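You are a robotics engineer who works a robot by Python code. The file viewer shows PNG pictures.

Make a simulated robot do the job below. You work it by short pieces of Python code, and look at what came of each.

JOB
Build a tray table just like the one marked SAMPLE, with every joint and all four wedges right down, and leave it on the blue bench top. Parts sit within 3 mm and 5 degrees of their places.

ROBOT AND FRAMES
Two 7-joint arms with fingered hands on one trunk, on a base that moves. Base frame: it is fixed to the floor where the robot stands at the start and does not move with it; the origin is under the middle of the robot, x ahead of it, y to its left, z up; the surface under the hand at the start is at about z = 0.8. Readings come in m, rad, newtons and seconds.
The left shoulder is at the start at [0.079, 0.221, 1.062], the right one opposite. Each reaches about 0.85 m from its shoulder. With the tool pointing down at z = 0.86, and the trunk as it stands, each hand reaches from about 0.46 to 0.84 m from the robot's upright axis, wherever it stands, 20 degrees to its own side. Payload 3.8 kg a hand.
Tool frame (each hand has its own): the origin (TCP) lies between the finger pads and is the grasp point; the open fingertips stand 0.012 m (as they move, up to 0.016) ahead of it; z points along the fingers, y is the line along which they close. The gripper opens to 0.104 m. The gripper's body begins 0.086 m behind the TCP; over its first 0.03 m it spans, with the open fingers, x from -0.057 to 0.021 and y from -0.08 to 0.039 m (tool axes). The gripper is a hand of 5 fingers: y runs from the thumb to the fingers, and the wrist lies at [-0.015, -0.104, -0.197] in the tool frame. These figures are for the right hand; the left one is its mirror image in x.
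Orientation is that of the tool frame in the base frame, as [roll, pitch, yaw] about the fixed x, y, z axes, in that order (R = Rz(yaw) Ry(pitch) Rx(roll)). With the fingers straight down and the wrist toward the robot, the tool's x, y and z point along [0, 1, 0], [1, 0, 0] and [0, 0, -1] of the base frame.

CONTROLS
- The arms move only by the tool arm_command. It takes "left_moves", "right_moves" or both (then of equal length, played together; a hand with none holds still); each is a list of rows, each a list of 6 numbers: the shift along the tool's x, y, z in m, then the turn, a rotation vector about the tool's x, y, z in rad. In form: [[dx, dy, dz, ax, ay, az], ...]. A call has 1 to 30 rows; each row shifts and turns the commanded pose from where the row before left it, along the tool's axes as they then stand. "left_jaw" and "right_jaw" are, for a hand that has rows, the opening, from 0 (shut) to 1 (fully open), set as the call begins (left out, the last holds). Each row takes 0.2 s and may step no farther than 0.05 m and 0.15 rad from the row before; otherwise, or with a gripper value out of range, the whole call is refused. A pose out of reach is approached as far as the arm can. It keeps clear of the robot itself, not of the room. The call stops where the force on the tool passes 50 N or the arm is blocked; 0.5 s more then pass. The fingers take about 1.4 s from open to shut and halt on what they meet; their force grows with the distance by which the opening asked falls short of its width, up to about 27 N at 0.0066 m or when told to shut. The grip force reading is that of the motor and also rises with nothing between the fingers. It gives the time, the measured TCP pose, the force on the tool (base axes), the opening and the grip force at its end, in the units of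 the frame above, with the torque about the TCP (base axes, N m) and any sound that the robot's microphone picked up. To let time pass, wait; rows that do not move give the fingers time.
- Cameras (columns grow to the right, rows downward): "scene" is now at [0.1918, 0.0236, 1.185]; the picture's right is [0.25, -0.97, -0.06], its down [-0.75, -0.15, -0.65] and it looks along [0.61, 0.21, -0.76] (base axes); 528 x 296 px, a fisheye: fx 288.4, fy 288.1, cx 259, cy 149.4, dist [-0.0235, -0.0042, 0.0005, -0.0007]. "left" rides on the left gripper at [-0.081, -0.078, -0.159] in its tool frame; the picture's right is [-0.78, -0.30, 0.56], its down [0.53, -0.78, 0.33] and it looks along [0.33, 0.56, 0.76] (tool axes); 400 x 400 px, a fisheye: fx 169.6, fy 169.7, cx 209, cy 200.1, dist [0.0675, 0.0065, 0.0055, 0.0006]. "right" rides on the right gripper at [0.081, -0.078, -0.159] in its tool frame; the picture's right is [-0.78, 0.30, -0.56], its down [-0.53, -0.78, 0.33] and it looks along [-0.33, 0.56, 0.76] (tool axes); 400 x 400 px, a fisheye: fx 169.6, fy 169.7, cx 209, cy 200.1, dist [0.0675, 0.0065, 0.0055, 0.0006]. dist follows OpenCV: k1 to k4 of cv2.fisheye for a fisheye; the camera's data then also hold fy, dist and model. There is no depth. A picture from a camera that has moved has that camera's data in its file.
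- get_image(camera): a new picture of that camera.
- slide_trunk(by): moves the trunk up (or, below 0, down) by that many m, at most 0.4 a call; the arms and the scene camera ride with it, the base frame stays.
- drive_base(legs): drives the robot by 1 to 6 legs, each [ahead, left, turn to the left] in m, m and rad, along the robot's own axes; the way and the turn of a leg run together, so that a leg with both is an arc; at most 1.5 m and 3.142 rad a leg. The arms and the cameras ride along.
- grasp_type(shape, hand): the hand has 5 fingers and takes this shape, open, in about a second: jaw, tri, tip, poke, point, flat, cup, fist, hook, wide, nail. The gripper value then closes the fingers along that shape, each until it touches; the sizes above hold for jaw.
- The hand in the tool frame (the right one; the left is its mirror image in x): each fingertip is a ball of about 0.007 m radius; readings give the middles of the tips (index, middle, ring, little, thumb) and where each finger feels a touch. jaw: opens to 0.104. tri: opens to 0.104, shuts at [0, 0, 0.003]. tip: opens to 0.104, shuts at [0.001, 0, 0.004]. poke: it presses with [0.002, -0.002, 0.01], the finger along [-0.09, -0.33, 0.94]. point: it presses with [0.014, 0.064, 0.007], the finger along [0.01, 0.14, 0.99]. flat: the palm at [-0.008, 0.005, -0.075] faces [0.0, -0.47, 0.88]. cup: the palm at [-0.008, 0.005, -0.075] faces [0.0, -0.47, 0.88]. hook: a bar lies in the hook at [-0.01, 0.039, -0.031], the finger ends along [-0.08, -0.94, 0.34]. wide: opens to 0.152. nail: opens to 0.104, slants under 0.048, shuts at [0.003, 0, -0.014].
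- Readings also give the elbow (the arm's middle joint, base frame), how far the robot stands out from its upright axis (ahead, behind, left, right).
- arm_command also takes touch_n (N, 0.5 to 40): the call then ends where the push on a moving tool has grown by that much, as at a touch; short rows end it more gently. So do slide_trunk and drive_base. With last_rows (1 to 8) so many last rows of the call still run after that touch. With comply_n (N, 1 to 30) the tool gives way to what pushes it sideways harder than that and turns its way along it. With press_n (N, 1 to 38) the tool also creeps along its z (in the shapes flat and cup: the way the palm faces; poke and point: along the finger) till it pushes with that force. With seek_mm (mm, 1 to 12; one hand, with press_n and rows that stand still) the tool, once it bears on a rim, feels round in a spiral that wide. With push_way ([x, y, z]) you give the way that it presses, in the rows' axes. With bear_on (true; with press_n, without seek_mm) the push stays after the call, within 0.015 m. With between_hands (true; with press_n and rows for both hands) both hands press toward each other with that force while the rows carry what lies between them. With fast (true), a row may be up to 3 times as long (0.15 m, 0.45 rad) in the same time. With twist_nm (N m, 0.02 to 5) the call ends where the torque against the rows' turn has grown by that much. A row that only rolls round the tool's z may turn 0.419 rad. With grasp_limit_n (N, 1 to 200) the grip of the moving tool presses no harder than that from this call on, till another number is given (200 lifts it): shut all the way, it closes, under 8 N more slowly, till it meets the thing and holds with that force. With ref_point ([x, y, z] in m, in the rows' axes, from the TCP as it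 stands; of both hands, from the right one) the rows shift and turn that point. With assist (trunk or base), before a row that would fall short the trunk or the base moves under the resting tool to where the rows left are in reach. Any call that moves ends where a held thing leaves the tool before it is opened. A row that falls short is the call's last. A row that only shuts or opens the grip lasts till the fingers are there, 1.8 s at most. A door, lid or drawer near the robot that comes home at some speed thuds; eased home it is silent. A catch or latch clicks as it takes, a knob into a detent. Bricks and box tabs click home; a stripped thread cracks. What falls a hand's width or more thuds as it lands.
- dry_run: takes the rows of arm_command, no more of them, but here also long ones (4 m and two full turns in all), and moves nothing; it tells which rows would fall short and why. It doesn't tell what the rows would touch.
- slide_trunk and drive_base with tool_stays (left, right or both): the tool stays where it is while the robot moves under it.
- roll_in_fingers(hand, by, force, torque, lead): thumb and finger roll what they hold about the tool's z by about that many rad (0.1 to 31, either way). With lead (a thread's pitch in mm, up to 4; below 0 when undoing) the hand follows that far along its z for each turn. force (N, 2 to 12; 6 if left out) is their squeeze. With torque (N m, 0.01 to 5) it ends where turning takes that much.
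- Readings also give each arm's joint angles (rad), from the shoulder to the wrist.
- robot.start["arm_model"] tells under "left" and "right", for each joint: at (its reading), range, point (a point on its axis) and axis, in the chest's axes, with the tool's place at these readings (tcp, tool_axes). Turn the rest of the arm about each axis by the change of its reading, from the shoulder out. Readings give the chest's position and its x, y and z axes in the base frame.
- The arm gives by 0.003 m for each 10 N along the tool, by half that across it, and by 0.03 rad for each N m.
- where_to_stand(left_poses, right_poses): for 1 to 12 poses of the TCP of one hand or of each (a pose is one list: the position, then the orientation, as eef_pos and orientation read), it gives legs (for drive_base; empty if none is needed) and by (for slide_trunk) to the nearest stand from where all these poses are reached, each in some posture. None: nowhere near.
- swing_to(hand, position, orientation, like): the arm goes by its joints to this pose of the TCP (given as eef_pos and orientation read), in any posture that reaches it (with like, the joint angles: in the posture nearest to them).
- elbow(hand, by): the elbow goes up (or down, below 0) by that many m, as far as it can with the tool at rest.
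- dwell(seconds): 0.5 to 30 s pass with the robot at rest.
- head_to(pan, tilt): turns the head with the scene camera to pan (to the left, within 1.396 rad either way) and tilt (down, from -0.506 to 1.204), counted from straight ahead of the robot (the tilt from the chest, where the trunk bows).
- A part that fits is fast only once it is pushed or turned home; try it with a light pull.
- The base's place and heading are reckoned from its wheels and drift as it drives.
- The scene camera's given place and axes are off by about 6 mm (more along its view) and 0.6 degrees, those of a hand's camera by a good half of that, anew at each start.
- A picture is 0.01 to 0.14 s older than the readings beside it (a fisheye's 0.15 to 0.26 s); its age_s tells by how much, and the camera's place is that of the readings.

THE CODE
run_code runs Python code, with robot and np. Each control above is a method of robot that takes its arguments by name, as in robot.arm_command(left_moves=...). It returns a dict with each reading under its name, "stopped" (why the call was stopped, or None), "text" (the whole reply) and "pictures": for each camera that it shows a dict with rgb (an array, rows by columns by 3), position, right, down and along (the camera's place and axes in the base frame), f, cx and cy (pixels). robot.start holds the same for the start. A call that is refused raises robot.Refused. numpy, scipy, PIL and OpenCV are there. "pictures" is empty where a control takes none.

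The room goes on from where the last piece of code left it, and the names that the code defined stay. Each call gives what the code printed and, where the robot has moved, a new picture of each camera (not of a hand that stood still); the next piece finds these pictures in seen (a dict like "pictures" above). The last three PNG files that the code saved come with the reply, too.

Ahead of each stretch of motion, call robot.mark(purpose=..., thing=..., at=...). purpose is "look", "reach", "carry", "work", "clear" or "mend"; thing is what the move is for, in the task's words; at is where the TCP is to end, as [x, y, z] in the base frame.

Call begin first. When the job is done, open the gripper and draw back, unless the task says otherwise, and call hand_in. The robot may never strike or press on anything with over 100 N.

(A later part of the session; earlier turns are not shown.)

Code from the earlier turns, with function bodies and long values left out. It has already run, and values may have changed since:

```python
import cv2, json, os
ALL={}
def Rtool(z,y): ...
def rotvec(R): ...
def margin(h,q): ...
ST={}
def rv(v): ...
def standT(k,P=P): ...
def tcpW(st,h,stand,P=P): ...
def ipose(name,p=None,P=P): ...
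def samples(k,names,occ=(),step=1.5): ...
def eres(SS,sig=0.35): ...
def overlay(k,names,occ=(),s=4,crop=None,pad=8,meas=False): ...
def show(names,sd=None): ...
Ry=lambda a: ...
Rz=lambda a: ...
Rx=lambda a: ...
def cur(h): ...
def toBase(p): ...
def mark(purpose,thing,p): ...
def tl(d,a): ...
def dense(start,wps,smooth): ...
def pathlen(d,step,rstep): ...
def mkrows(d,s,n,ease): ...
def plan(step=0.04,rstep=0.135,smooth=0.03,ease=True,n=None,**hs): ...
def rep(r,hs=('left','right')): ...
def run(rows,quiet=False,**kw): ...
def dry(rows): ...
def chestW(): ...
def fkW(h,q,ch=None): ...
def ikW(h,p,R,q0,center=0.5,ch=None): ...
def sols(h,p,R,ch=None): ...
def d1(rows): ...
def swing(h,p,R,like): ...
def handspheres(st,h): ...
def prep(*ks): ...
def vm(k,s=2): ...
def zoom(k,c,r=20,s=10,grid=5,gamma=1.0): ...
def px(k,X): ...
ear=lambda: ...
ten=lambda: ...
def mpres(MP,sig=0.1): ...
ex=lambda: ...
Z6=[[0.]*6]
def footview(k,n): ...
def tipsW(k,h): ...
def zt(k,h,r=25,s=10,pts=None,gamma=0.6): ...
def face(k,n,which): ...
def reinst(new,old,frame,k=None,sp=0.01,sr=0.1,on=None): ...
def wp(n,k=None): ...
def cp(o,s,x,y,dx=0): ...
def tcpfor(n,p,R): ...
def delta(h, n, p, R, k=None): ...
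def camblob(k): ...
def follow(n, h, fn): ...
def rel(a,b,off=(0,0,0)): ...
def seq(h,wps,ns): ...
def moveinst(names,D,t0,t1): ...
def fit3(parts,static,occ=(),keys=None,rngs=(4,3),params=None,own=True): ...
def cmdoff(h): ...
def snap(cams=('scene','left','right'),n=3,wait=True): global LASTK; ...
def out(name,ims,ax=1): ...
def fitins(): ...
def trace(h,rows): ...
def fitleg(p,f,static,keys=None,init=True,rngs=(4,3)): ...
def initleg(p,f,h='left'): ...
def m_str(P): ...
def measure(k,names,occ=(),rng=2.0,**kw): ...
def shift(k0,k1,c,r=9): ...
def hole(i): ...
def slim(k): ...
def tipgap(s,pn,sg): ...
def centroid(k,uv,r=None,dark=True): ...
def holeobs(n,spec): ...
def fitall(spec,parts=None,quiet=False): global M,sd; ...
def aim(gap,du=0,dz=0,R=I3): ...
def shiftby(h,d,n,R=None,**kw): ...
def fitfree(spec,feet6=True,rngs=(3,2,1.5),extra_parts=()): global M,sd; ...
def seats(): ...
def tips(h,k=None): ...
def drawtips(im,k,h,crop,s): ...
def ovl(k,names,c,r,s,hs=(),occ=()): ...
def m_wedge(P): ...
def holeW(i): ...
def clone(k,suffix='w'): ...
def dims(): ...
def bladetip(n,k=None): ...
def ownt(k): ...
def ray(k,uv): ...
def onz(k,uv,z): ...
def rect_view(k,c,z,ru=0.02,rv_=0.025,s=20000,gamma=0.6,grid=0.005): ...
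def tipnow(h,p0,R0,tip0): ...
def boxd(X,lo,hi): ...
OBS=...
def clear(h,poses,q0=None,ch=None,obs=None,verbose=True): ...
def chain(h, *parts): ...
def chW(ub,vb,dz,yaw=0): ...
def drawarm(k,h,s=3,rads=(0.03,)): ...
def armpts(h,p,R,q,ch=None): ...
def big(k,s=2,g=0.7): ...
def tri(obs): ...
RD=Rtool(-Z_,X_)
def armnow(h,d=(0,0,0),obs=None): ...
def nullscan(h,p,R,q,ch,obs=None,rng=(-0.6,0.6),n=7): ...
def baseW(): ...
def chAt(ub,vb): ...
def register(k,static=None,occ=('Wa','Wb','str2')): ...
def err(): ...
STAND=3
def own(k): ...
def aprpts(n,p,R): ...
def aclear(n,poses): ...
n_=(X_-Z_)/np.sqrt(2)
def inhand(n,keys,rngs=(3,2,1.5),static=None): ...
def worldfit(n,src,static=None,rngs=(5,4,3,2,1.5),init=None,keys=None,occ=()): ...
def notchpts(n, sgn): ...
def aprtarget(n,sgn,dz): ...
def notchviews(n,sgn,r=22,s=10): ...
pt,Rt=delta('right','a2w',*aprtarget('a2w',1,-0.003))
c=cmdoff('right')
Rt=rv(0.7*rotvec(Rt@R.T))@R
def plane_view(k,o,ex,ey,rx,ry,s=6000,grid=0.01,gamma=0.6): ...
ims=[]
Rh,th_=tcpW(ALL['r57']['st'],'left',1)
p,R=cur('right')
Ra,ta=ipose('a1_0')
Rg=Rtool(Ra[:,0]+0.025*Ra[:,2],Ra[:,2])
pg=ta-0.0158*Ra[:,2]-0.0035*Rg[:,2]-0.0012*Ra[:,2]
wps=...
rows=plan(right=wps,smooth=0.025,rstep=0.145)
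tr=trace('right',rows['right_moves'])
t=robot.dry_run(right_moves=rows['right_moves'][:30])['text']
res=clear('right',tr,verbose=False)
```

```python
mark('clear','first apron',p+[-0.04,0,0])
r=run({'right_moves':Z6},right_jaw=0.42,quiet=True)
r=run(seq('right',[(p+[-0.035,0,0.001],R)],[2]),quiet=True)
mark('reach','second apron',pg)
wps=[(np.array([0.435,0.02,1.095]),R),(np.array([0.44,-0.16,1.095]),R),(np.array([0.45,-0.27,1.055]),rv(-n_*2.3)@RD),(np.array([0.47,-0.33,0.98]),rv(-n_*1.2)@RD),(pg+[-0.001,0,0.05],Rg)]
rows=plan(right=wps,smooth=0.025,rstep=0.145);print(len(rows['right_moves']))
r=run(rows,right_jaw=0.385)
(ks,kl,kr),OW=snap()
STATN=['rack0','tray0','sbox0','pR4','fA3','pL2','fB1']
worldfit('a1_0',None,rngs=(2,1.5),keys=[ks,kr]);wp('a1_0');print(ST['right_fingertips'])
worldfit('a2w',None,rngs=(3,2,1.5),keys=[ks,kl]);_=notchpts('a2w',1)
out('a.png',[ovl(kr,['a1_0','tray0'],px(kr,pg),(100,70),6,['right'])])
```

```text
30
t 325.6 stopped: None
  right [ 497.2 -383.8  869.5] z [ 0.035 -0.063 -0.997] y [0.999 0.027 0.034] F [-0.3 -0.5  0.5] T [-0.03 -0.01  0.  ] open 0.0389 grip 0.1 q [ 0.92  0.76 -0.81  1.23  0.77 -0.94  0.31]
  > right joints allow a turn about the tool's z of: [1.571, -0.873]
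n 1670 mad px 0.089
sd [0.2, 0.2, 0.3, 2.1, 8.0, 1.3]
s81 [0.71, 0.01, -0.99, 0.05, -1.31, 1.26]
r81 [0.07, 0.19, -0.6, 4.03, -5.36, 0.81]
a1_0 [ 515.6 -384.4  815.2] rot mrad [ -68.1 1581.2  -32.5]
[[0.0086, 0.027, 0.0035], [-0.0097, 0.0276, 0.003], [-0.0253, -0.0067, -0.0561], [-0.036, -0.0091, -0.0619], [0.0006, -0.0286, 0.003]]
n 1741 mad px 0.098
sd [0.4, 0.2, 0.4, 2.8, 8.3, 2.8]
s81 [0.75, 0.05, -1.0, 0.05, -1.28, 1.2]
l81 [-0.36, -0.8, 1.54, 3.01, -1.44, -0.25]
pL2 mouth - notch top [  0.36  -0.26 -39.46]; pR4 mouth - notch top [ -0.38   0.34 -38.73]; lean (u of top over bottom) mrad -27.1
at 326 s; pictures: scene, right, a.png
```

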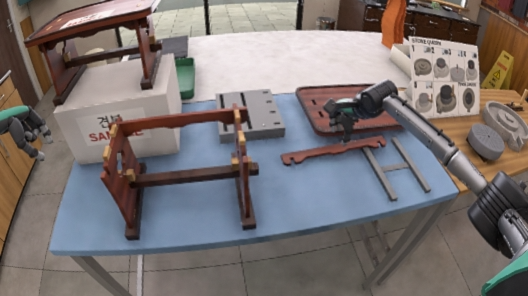

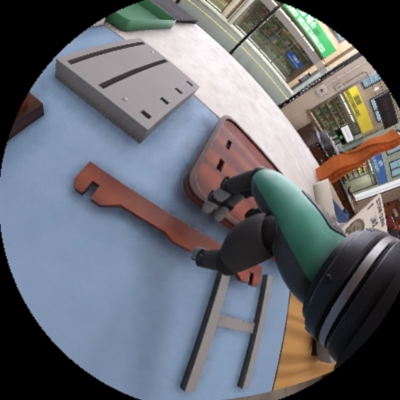

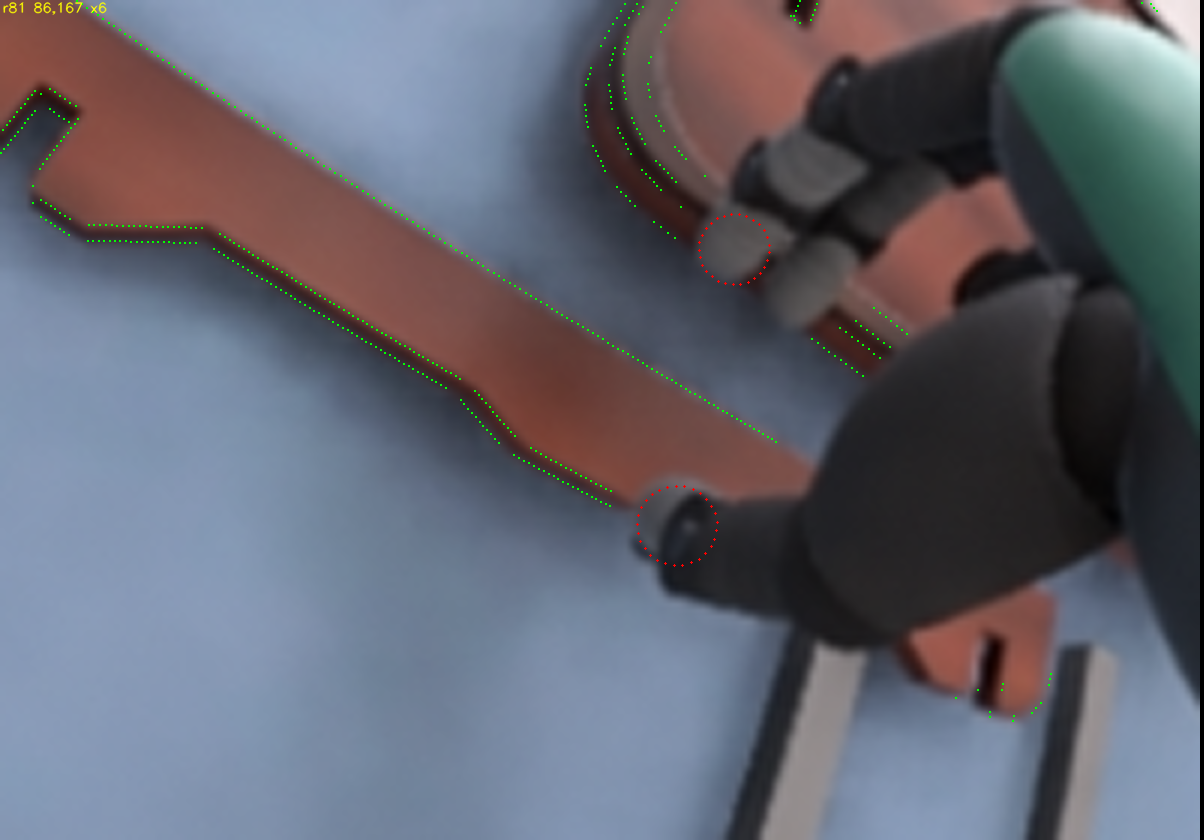

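```python
c=cmdoff('right');print(c);pg[2]=0.8192
r=run(seq('right',[(pg-c*0.7+[0,0,0.02],Rg)],[2]),quiet=True);print(cur('right')[0]-pg)
e=cur('right')[0]-pg-[0,0,0.02]
r=shiftby('right',-e*[0.7,0.7,1]-[0,0,0.02],4,touch_n=3.5);print(cur('right')[0]-pg)
(ks,kl,kr),OW=snap();print(tips('right')[[0,1,4]],standT(STAND)[0]@np.array(ST['right_mean force']))
worldfit('a1_0',None,rngs=(2,1.5),keys=[ks,kr]);wp('a1_0')
out('a.png',[ovl(kr,['a1_0','tray0'],px(kr,pg),(60,50),8,['right'])])
```

```text
[2.40453298e-04 3.05895862e-05 9.75926662e-04]
[-0.00049012 -0.00072161  0.022     ]
t 328.3 stopped: None
  right [ 499.3 -385.2  818.2] z [ 0.035 -0.065 -0.997] y [0.999 0.027 0.034] F [ 0.1 -0.7  0.2] T [ 0.01 -0.    0.04] open 0.0388 grip 0.0 q [ 0.87  0.69 -0.82  1.1   0.74 -0.83  0.28]
  > right_touch: [-, [-0.0092, 0.0526, -0.0166], -, -, -]
  > right joints allow a turn about the tool's z of: [1.396, -0.873]
[ 0.00076968 -0.00083516 -0.001     ]
[[ 0.52623867 -0.37619449  0.81520135]
 [ 0.52578938 -0.39380759  0.81583156]
 [ 0.47087126 -0.38563698  0.81425334]] [-0.76761884 -0.30864432  0.07      ]
n 1578 mad px 0.087
sd [0.3, 0.2, 0.3, 1.6, 5.8, 1.2]
s82 [0.92, 0.05, -0.94, -0.15, -1.19, 1.54]
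r82 [0.38, 0.76, 0.46, 0.4, -2.62, 2.12]
a1_0 [ 515.1 -384.7  815.4] rot mrad [ -66.  1595.4  -24.7]
at 329 s; pictures: scene, right, a.png
```

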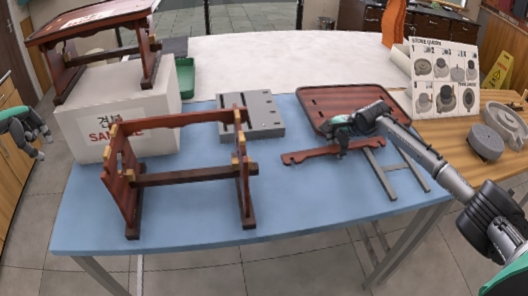

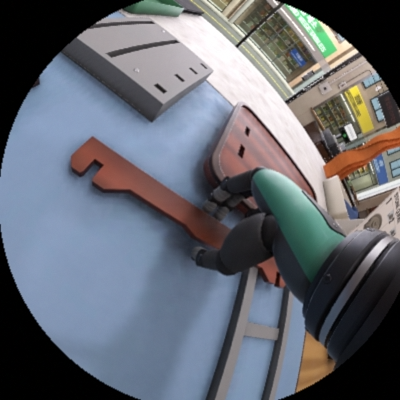

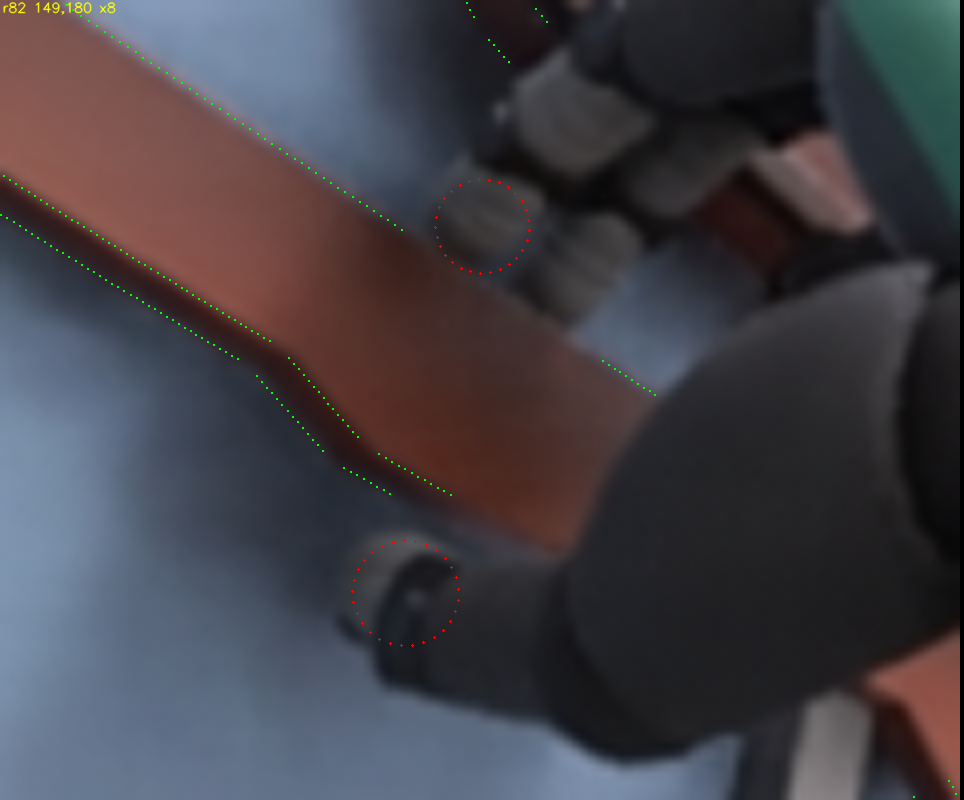

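```python
r=run({'right_moves':Z6},right_jaw=0,grasp_limit_n=10);print(ST['right_fingertips'])
p,R=cur('right');reinst('A1','a1_0','right',None,sp=0.003,sr=0.05)
An,RAn=aprtarget('a1_0',-1,0.0);pf,Rf=tcpfor('A1',An,RAn);print(pf,Rf)
mark('carry','second apron',pf)
r=run(seq('right',[(p+[-0.001,0,0.008],R),(p+[-0.006,0,0.05],R)],[1,2]))
(ks,kl,kr),OW=snap();inhand('A1',[ks,kr])
p,R=cur('right');pf,Rf=tcpfor('A1',An,RAn);w=rotvec(Rf@R.T)
wps=[(np.array([0.44,-0.36,1.0]),rv(w*0.35)@R),(np.array([0.37,-0.25,1.08]),rv(w*0.7)@R),(np.array([0.345,-0.08,1.085]),Rf),(pf+[0,0,0.07],Rf)]
rows=plan(right=wps,smooth=0.04,rstep=0.135);tr=trace('right',rows['right_moves']);print(len(tr))
t=robot.dry_run(right_moves=rows['right_moves'][:30])['text'];print(t[:300])
res=clear('right',tr,verbose=False)
for (b,e,q),a,t_ in list(zip(res,aclear('A1',tr),tr)): print(np.round(t_[0],3),np.round(q,2),'m%.2f e%.3f'%(margin('right',q).min(),e),'%.3f %s %s'%b,a)
```

```text
t 330.1 stopped: None
  right [ 499.5 -385.1  818.2] z [ 0.035 -0.065 -0.997] y [0.999 0.027 0.034] F [0.1 1.8 0.2] T [ 0.   -0.02  0.03] open 0.0275 grip 10.4 q [ 0.88  0.69 -0.82  1.1   0.74 -0.83  0.28]
  > left_mean force: [-0.01, 0.04, 0.0]
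  > right_mean force: [-0.06, 0.01, 0.21]
  > right_touch: [[0.0095, 0.0164, 0.004], [-0.0077, 0.0172, 0.0036], -, -, [0.0004, -0.0163, 0.0027]]
  > right joints allow a turn about the tool's z of: [1.396, -0.873]
[[0.0091, 0.0211, 0.0037], [-0.0079, 0.0217, 0.0039], [-0.025, -0.0069, -0.0602], [-0.0366, -0.0079, -0.0658], [-0.0007, -0.0199, 0.0033]]
[0.3400316  0.02532221 0.97493268] [[ 0.01269031 -0.05936532  0.99815566]
 [ 0.99991604 -0.00186298 -0.01282349]
 [ 0.00262082  0.99823459  0.0593367 ]]
t 331.2 stopped: None
  right [ 493.  -384.   867.8] z [ 0.037 -0.065 -0.997] y [0.999 0.027 0.036] F [ 0.2  0.4 -0.4] T [-0.01  0.05  0.01] open 0.0276 grip 10.2 q [ 0.91  0.78 -0.82  1.25  0.77 -0.94  0.33]
  > right_touch: [[0.0095, 0.0159, 0.0033], [-0.0086, 0.0161, 0.0045], -, -, [0.0003, -0.0162, 0.0028]]
  > right joints allow a turn about the tool's z of: [1.571, -1.047]
n 428 mad px 0.147
change [-0.3  0.9  0.7  9.7 15.4 -4. ] sd [0.1, 0.1, 0.2, 5.5, 1.4, 0.9]
17
every row is in reach
right fingertips at the last pose, as now bent (base frame): [[0.299, 0.168, 1.066], [0.305, 0.151, 1.066], [0.249, 0.111, 1.035], [0.248, 0.098, 1.035], [0.304, 0.16, 1.024]]
[ 0.486 -0.381  0.886] [ 0.87  0.86 -0.83  1.4   0.73 -0.89  0.44] m1.11 e0.000 0.118 knuck tray (0.065, 'tray')
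[ 0.474 -0.375  0.916] [ 0.8   0.98 -0.81  1.59  0.63 -0.83  0.6 ] m0.92 e0.000 0.152 cam pR (0.092, 'aF')
[ 0.461 -0.37   0.947] [ 0.72  1.07 -0.76  1.76  0.48 -0.77  0.77] m0.76 e0.000 0.152 cam pR (0.077, 'aF')
[ 0.449 -0.363  0.976] [ 0.62  1.14 -0.69  1.89  0.31 -0.73  0.95] m0.62 e0.000 0.152 cam pR (0.072, 'aF')
[ 0.435 -0.35   1.002] [ 0.5   1.19 -0.61  2.02  0.09 -0.73  1.15] m0.50 e0.000 0.147 cam pR (0.066, 'aF')
[ 0.42  -0.329  1.023] [ 0.38  1.18 -0.54  2.12 -0.16 -0.76  1.32] m0.39 e0.000 0.138 cam pR (0.058, 'pR')
[ 0.404 -0.303  1.041] [ 0.28  1.13 -0.5   2.21 -0.4  -0.81  1.42] m0.30 e0.000 0.129 cam pR (0.036, 'pR')
[ 0.388 -0.278  1.059] [ 0.2   1.05 -0.48  2.27 -0.64 -0.85  1.48] m0.24 e0.000 0.124 cam pR (0.033, 'pR')
[ 0.374 -0.249  1.074] [ 0.16  0.93 -0.51  2.3  -0.88 -0.88  1.52] m0.22 e0.000 0.119 cam pR (0.047, 'pR')
[ 0.365 -0.213  1.081] [ 0.16  0.79 -0.6   2.27 -1.15 -0.89  1.57] m0.25 e0.000 0.112 cam pR (0.054, 'pR')
[ 0.359 -0.175  1.082] [ 0.2   0.66 -0.71  2.19 -1.39 -0.92  1.64] m0.32 e0.000 0.089 palm pR (0.055, 'pR')
[ 0.353 -0.137  1.083] [ 0.26  0.57 -0.83  2.09 -1.59 -0.99  1.72] m0.42 e0.000 0.067 palm pR (0.057, 'pR')
[ 0.348 -0.099  1.083] [ 0.34  0.48 -0.95  1.97 -1.74 -1.08  1.78] m0.54 e0.000 0.055 palm pR (0.057, 'pR')
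[ 0.344 -0.062  1.077] [ 0.41  0.39 -1.05  1.85 -1.82 -1.16  1.81] m0.66 e0.000 0.054 palm pR (0.05, 'pR')
[ 0.342 -0.026  1.064] [ 0.46  0.29 -1.13  1.73 -1.84 -1.23  1.8 ] m0.69 e0.000 0.061 knuck pR (0.038, 'pR')
[0.34 0.01 1.05] [ 0.5   0.19 -1.19  1.61 -1.85 -1.28  1.81] m0.59 e0.000 0.077 knuck pR (0.024, 'pL')
[0.34  0.026 1.044] [ 0.52  0.14 -1.22  1.54 -1.85 -1.31  1.81] m0.54 e0.000 0.088 knuck pR (0.018, 'pL')
at 332 s; pictures: scene, right
```

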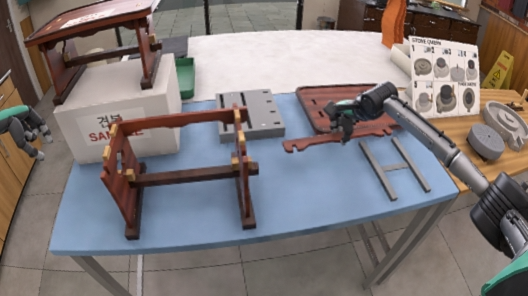

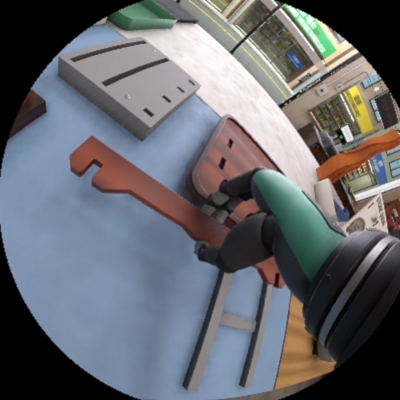

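```python
wps=[(np.array([0.44,-0.365,1.02]),rv(w*0.35)@R),(np.array([0.375,-0.26,1.095]),rv(w*0.7)@R),(np.array([0.345,-0.07,1.09]),Rf),(pf+[0,0,0.07],Rf)]
rows=plan(right=wps,smooth=0.04,rstep=0.135);print(aclear('A1',trace('right',rows['right_moves'])))
r=run(rows)
(ks,kl,kr),OW=snap()
worldfit('a1w','A1',static=STATN+['a2w']);_=notchpts('a1w',-1)
out('a.png',[overlay(kr,['a1w','pL2','pR4','a2w'],s=3)]);out('b.png',[overlay(ks,['a1w','pL2','pR4'],s=4),overlay(kl,['a1w','pL2','pR4'],s=4)])
```

```text
[(0.067, 'tray'), (0.09, 'aF'), (0.08, 'aF'), (0.076, 'aF'), (0.076, 'aF'), (0.064, 'pR'), (0.05, 'pR'), (0.052, 'pR'), (0.063, 'pR'), (0.067, 'pR'), (0.066, 'pR'), (0.065, 'pR'), (0.064, 'pR'), (0.057, 'pR'), (0.042, 'pR'), (0.025, 'pL'), (0.018, 'pL')]
t 335.6 stopped: None
  right [ 341.    27.  1045.1] z [ 0.997 -0.033  0.067] y [-0.067 -0.011  0.998] F [ 0.7 -0.4 -1.1] T [ 0.06 -0.01  0.02] open 0.0275 grip 9.6 q [ 0.4   0.08 -1.08  1.53 -2.   -1.2   1.86]
  > right_touch: [[0.0099, 0.0151, 0.0041], [-0.009, 0.0149, 0.0026], -, -, [0.0003, -0.0165, 0.0032]]
  > right joints allow a turn about the tool's z of: [0.698, -1.047]
n 3006 mad px 0.110
sd [0.1, 0.1, 0.1, 0.7, 3.3, 0.7]
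s84 [0.46, 0.64, -1.27, -0.73, -1.8, 0.83]
l84 [-0.35, -0.74, 1.4, 2.51, -1.48, -0.28]
r84 [0.85, -1.39, -1.47, -1.62, -1.94, 1.59]
pL2 mouth - notch top [ 6.65 -0.42 30.12]; pR4 mouth - notch top [ 0.16 -0.7  27.28]; lean (u of top over bottom) mrad -27.7
at 336 s; pictures: scene, right, a.png, b.png
```

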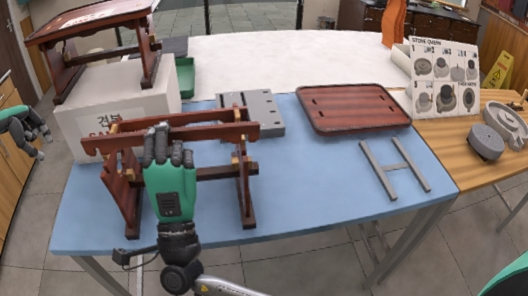

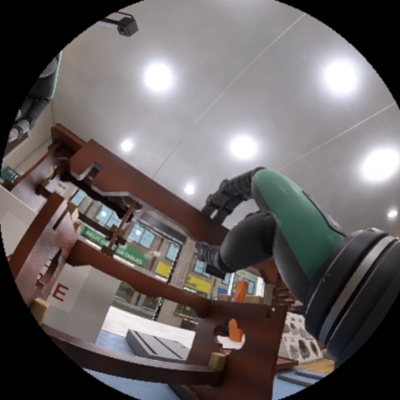

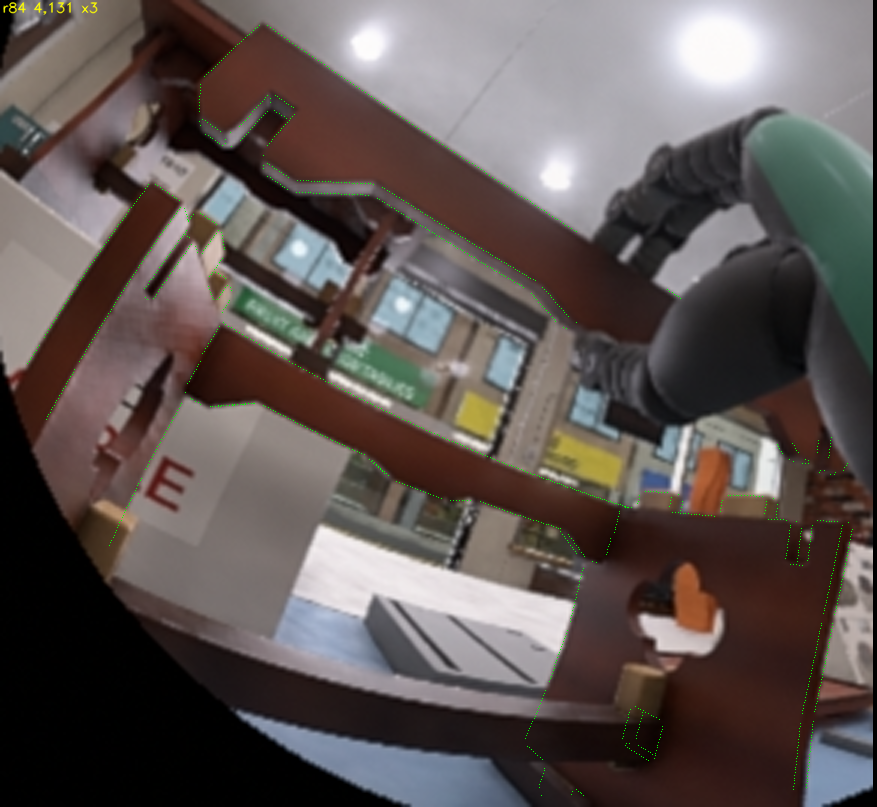

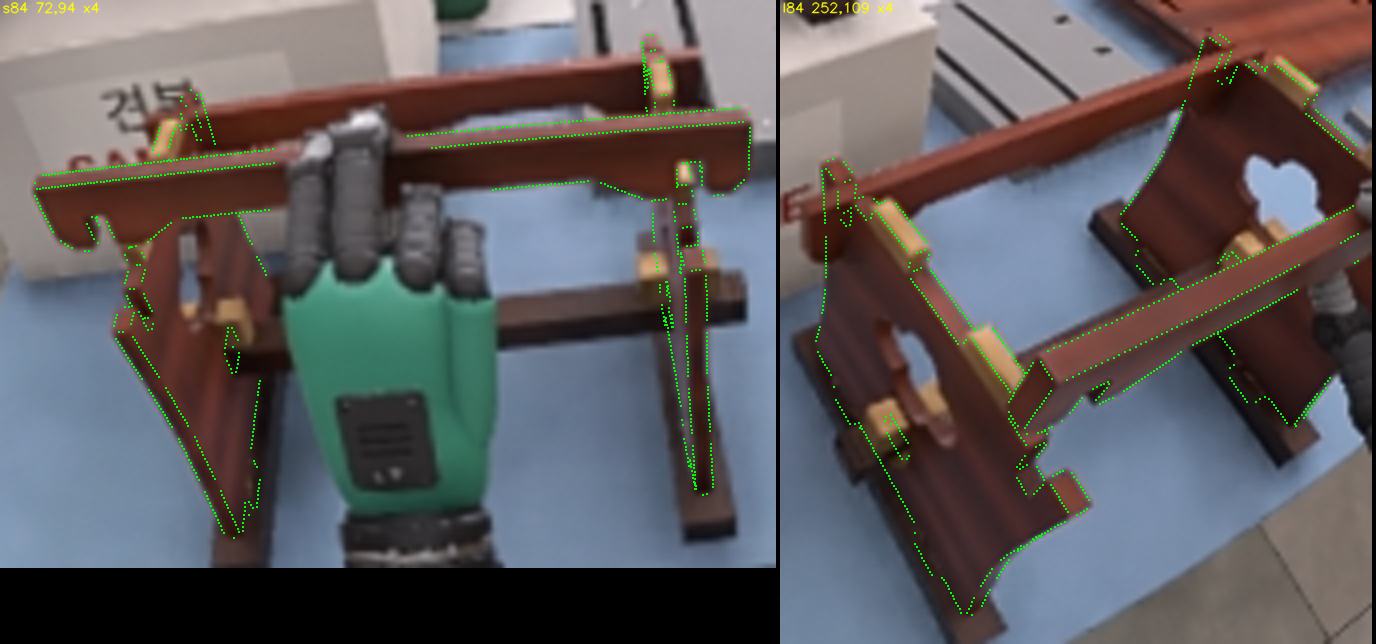

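```python
pt,Rt=delta('right','a1w',*aprtarget('a1w',-1,0.04+0.003));c=cmdoff('right');print(c,pt-cur('right')[0])
r=follow('a1w','right',lambda:run(seq('right',[(pt-c*0.7,Rt)],[3])))
(ks,kl,kr),OW=snap()
worldfit('a1w',None,static=STATN+['a2w'],rngs=(3,2,1.5));_=notchpts('a1w',-1)
out('a.png',notchviews('a1w',-1))
```

```text
[-0.00040679 -0.00037989 -0.00087587] [-0.0027366   0.00068339 -0.02541316]
t 337.0 stopped: None
  right [ 338.4   26.5 1018.9] z [ 0.999 -0.005  0.043] y [-0.043  0.004  0.999] F [ 0.1 -0.1 -1.3] T [0.   0.01 0.01] open 0.0275 grip 10.3 q [ 0.39  0.1  -1.1   1.5  -2.   -1.2   1.9 ]
  > right_touch: [[0.009, 0.0154, 0.0047], [-0.0083, 0.0154, 0.0029], -, -, [-0.0001, -0.0167, 0.0022]]
  > right joints allow a turn about the tool's z of: [0.698, -1.047]
n 2964 mad px 0.106
sd [0.1, 0.1, 0.1, 0.9, 4.0, 0.9]
s85 [0.41, 0.52, -1.06, -0.4, -1.61, 0.73]
l85 [-0.28, -0.53, 1.3, 2.15, -1.21, -0.26]
r85 [0.36, -0.75, -1.49, 0.98, -2.68, 3.08]
pL2 mouth - notch top [ 0.81 -0.22  2.48]; pR4 mouth - notch top [-0.66 -0.6   4.39]; lean (u of top over bottom) mrad -3.9
at 338 s; pictures: scene, right, a.png
```

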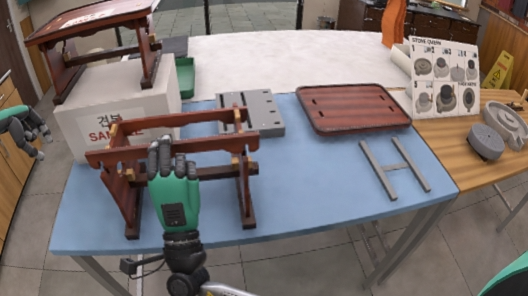

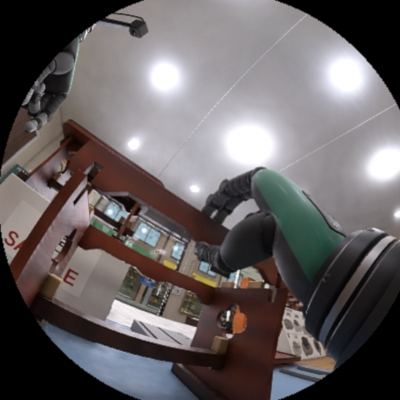

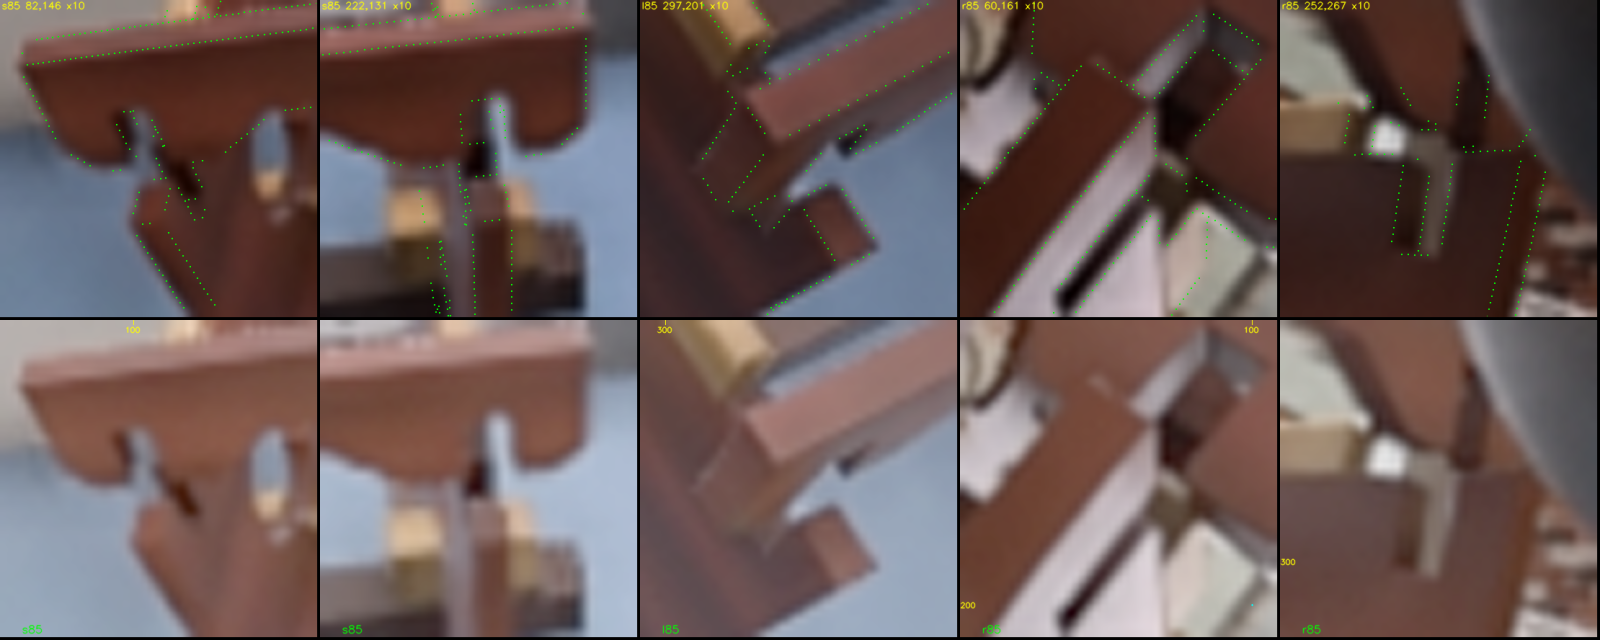

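```python
mark('work','second apron',[0.338,0.027,0.974])
pt,Rt=delta('right','a1w',*aprtarget('a1w',-1,-0.003));c=cmdoff('right');p,R=cur('right');print(c,pt-p)
Rt=rv(0.5*rotvec(Rt@R.T))@R
r=follow('a1w','right',lambda:run(seq('right',[(np.r_[(pt-c*0.7)[:2],p[2]-0.004],Rt),(pt-c*0.7,Rt)],[1,9]),touch_n=5))
(ks,kl,kr),OW=snap();print(standT(STAND)[0]@np.array(ST['right_mean force']))
worldfit('a1w',None,static=STATN+['a2w'],rngs=(4,3,2,1.5));_=notchpts('a1w',-1)
out('a.png',notchviews('a1w',-1));out('b.png',[big(kr,3.5,0.6)])
```

```text
[-7.90576699e-06  4.09159832e-04  6.34628746e-04] [ 1.25890690e-05  1.68649437e-04 -4.62120532e-02]
t 340.0 stopped: None
  right [337.6  26.8 975.1] z [ 0.999 -0.003  0.041] y [-0.041 -0.005  0.999] F [-0.4  0.7  3.4] T [-0.01  0.01 -0.02] open 0.0276 grip 10.4 q [ 0.39  0.07 -1.13  1.34 -2.04 -1.3   2.02]
  > right_touch: [[0.0095, 0.016, 0.0042], [-0.0095, 0.0163, 0.003], -, -, [-0.0001, -0.0161, 0.0038]]
  > right joints allow a turn about the tool's z of: [0.698, -1.222]
[0.26731762 0.11243349 3.46      ]
n 2915 mad px 0.109
sd [0.1, 0.1, 0.1, 1.1, 5.2, 1.1]
s86 [1.3, 2.62, -1.32, -2.45, -1.22, -0.24]
l86 [-0.3, -0.41, 0.98, 2.42, -1.81, -0.25]
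r86 [1.56, 0.44, 0.03, 0.4, 0.73, 2.86]
pL2 mouth - notch top [  0.5    0.29 -39.53]; pR4 mouth - notch top [  0.43  -0.11 -40.22]; lean (u of top over bottom) mrad -7.7
at 341 s; pictures: scene, right, a.png, b.png
```

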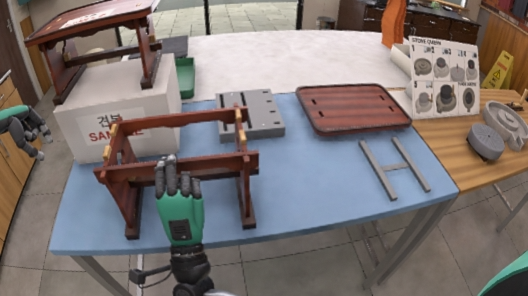

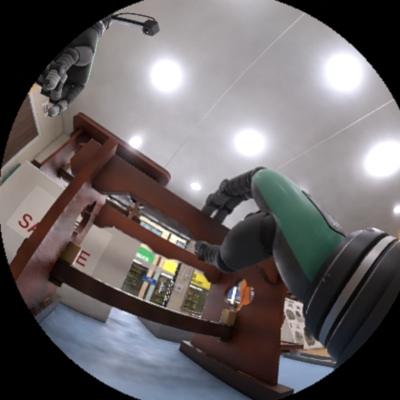

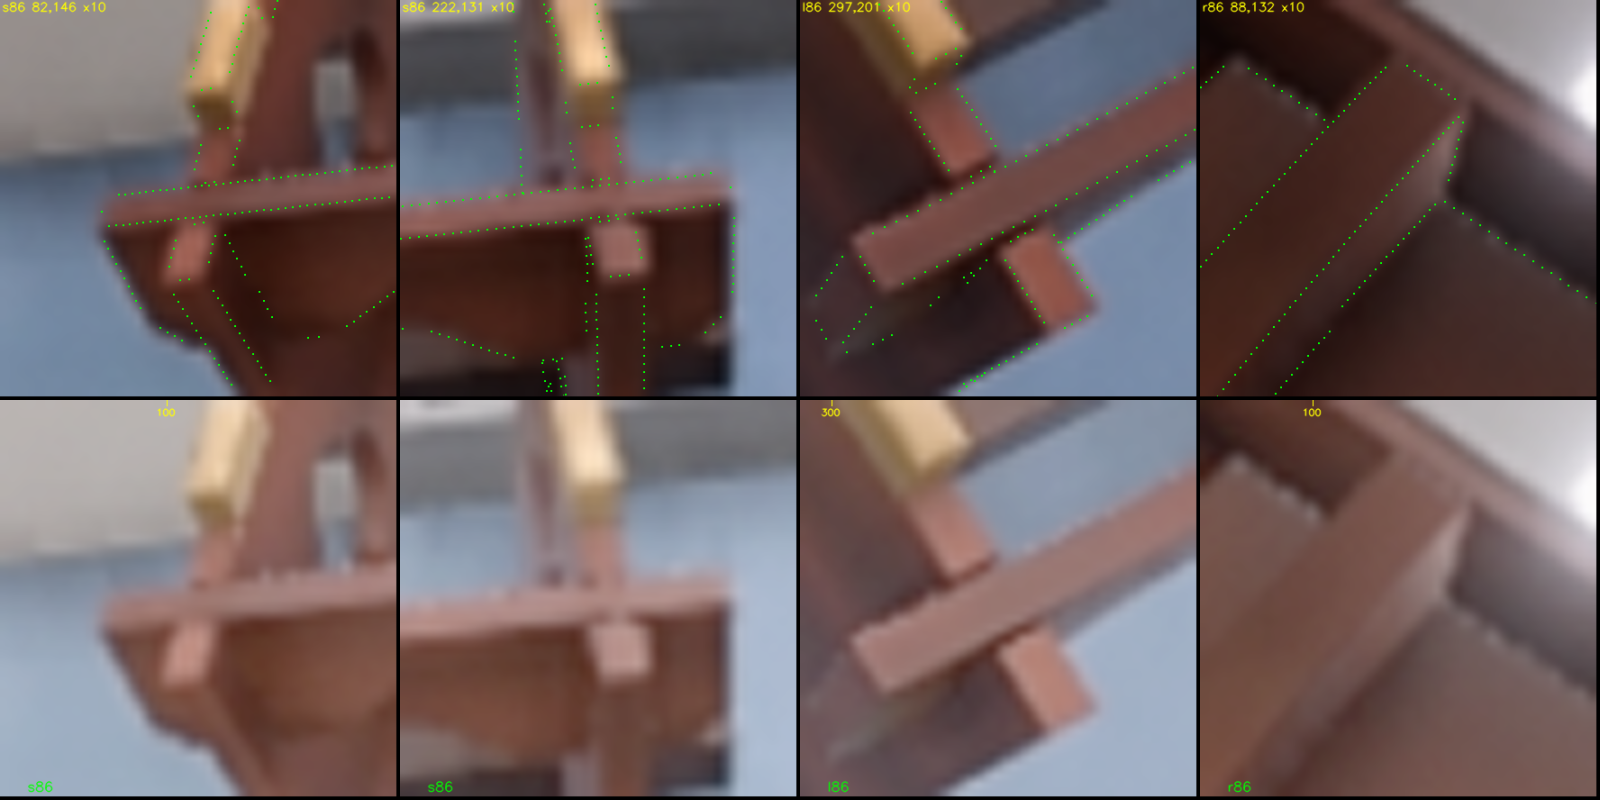

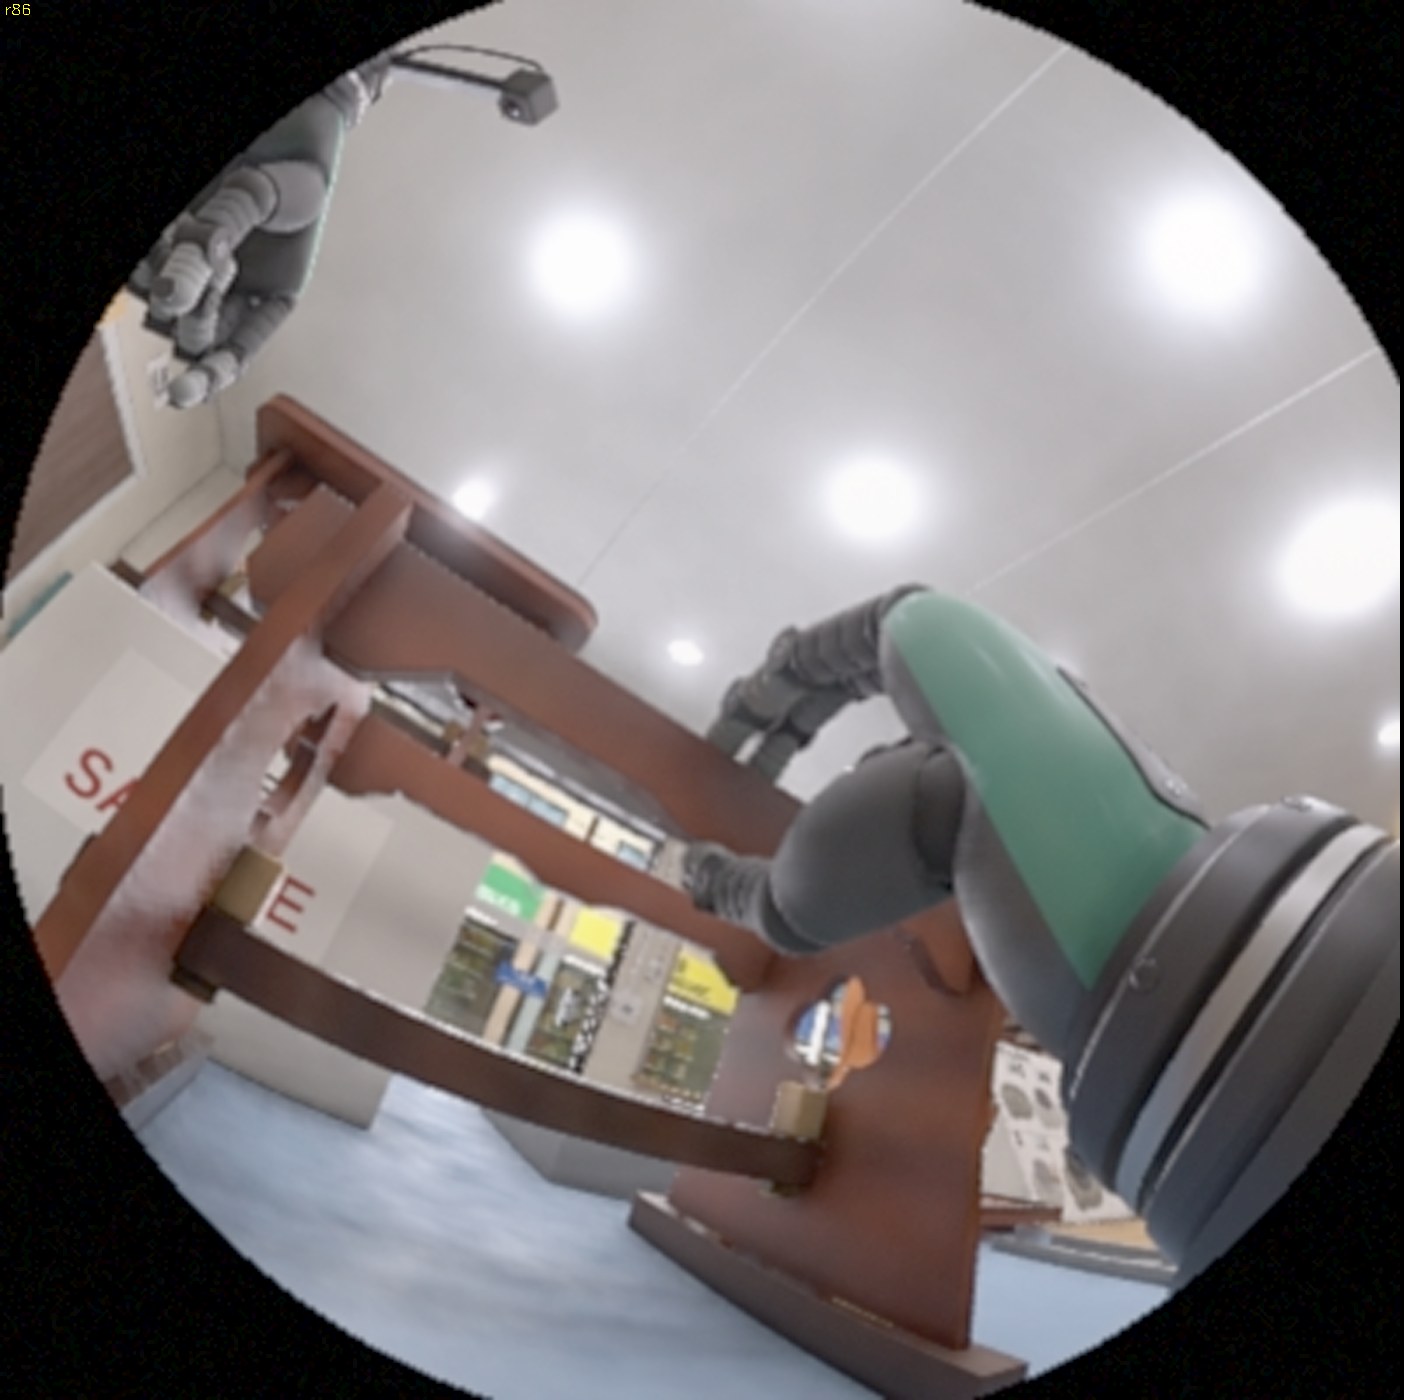

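```python
out('a.png',[zoom('s86',[440,90],(80,60),5,grid=20,gamma=0.8),zoom('s61',[480,130],(48,80),5,grid=20,gamma=0.8)])
out('b.png',[zoom('r73',[320,190],(75,80),5,grid=20,gamma=0.8),zoom('r82',[260,170],(80,70),5,grid=20,gamma=0.6)])
out('c.png',[zoom('r86',[305,345],(35,25),12,grid=10,gamma=0.6),zoom('r84',[295,355],(30,25),12,grid=10,gamma=0.6)])
```

```text
at 341 s; pictures: a.png, b.png, c.png
```

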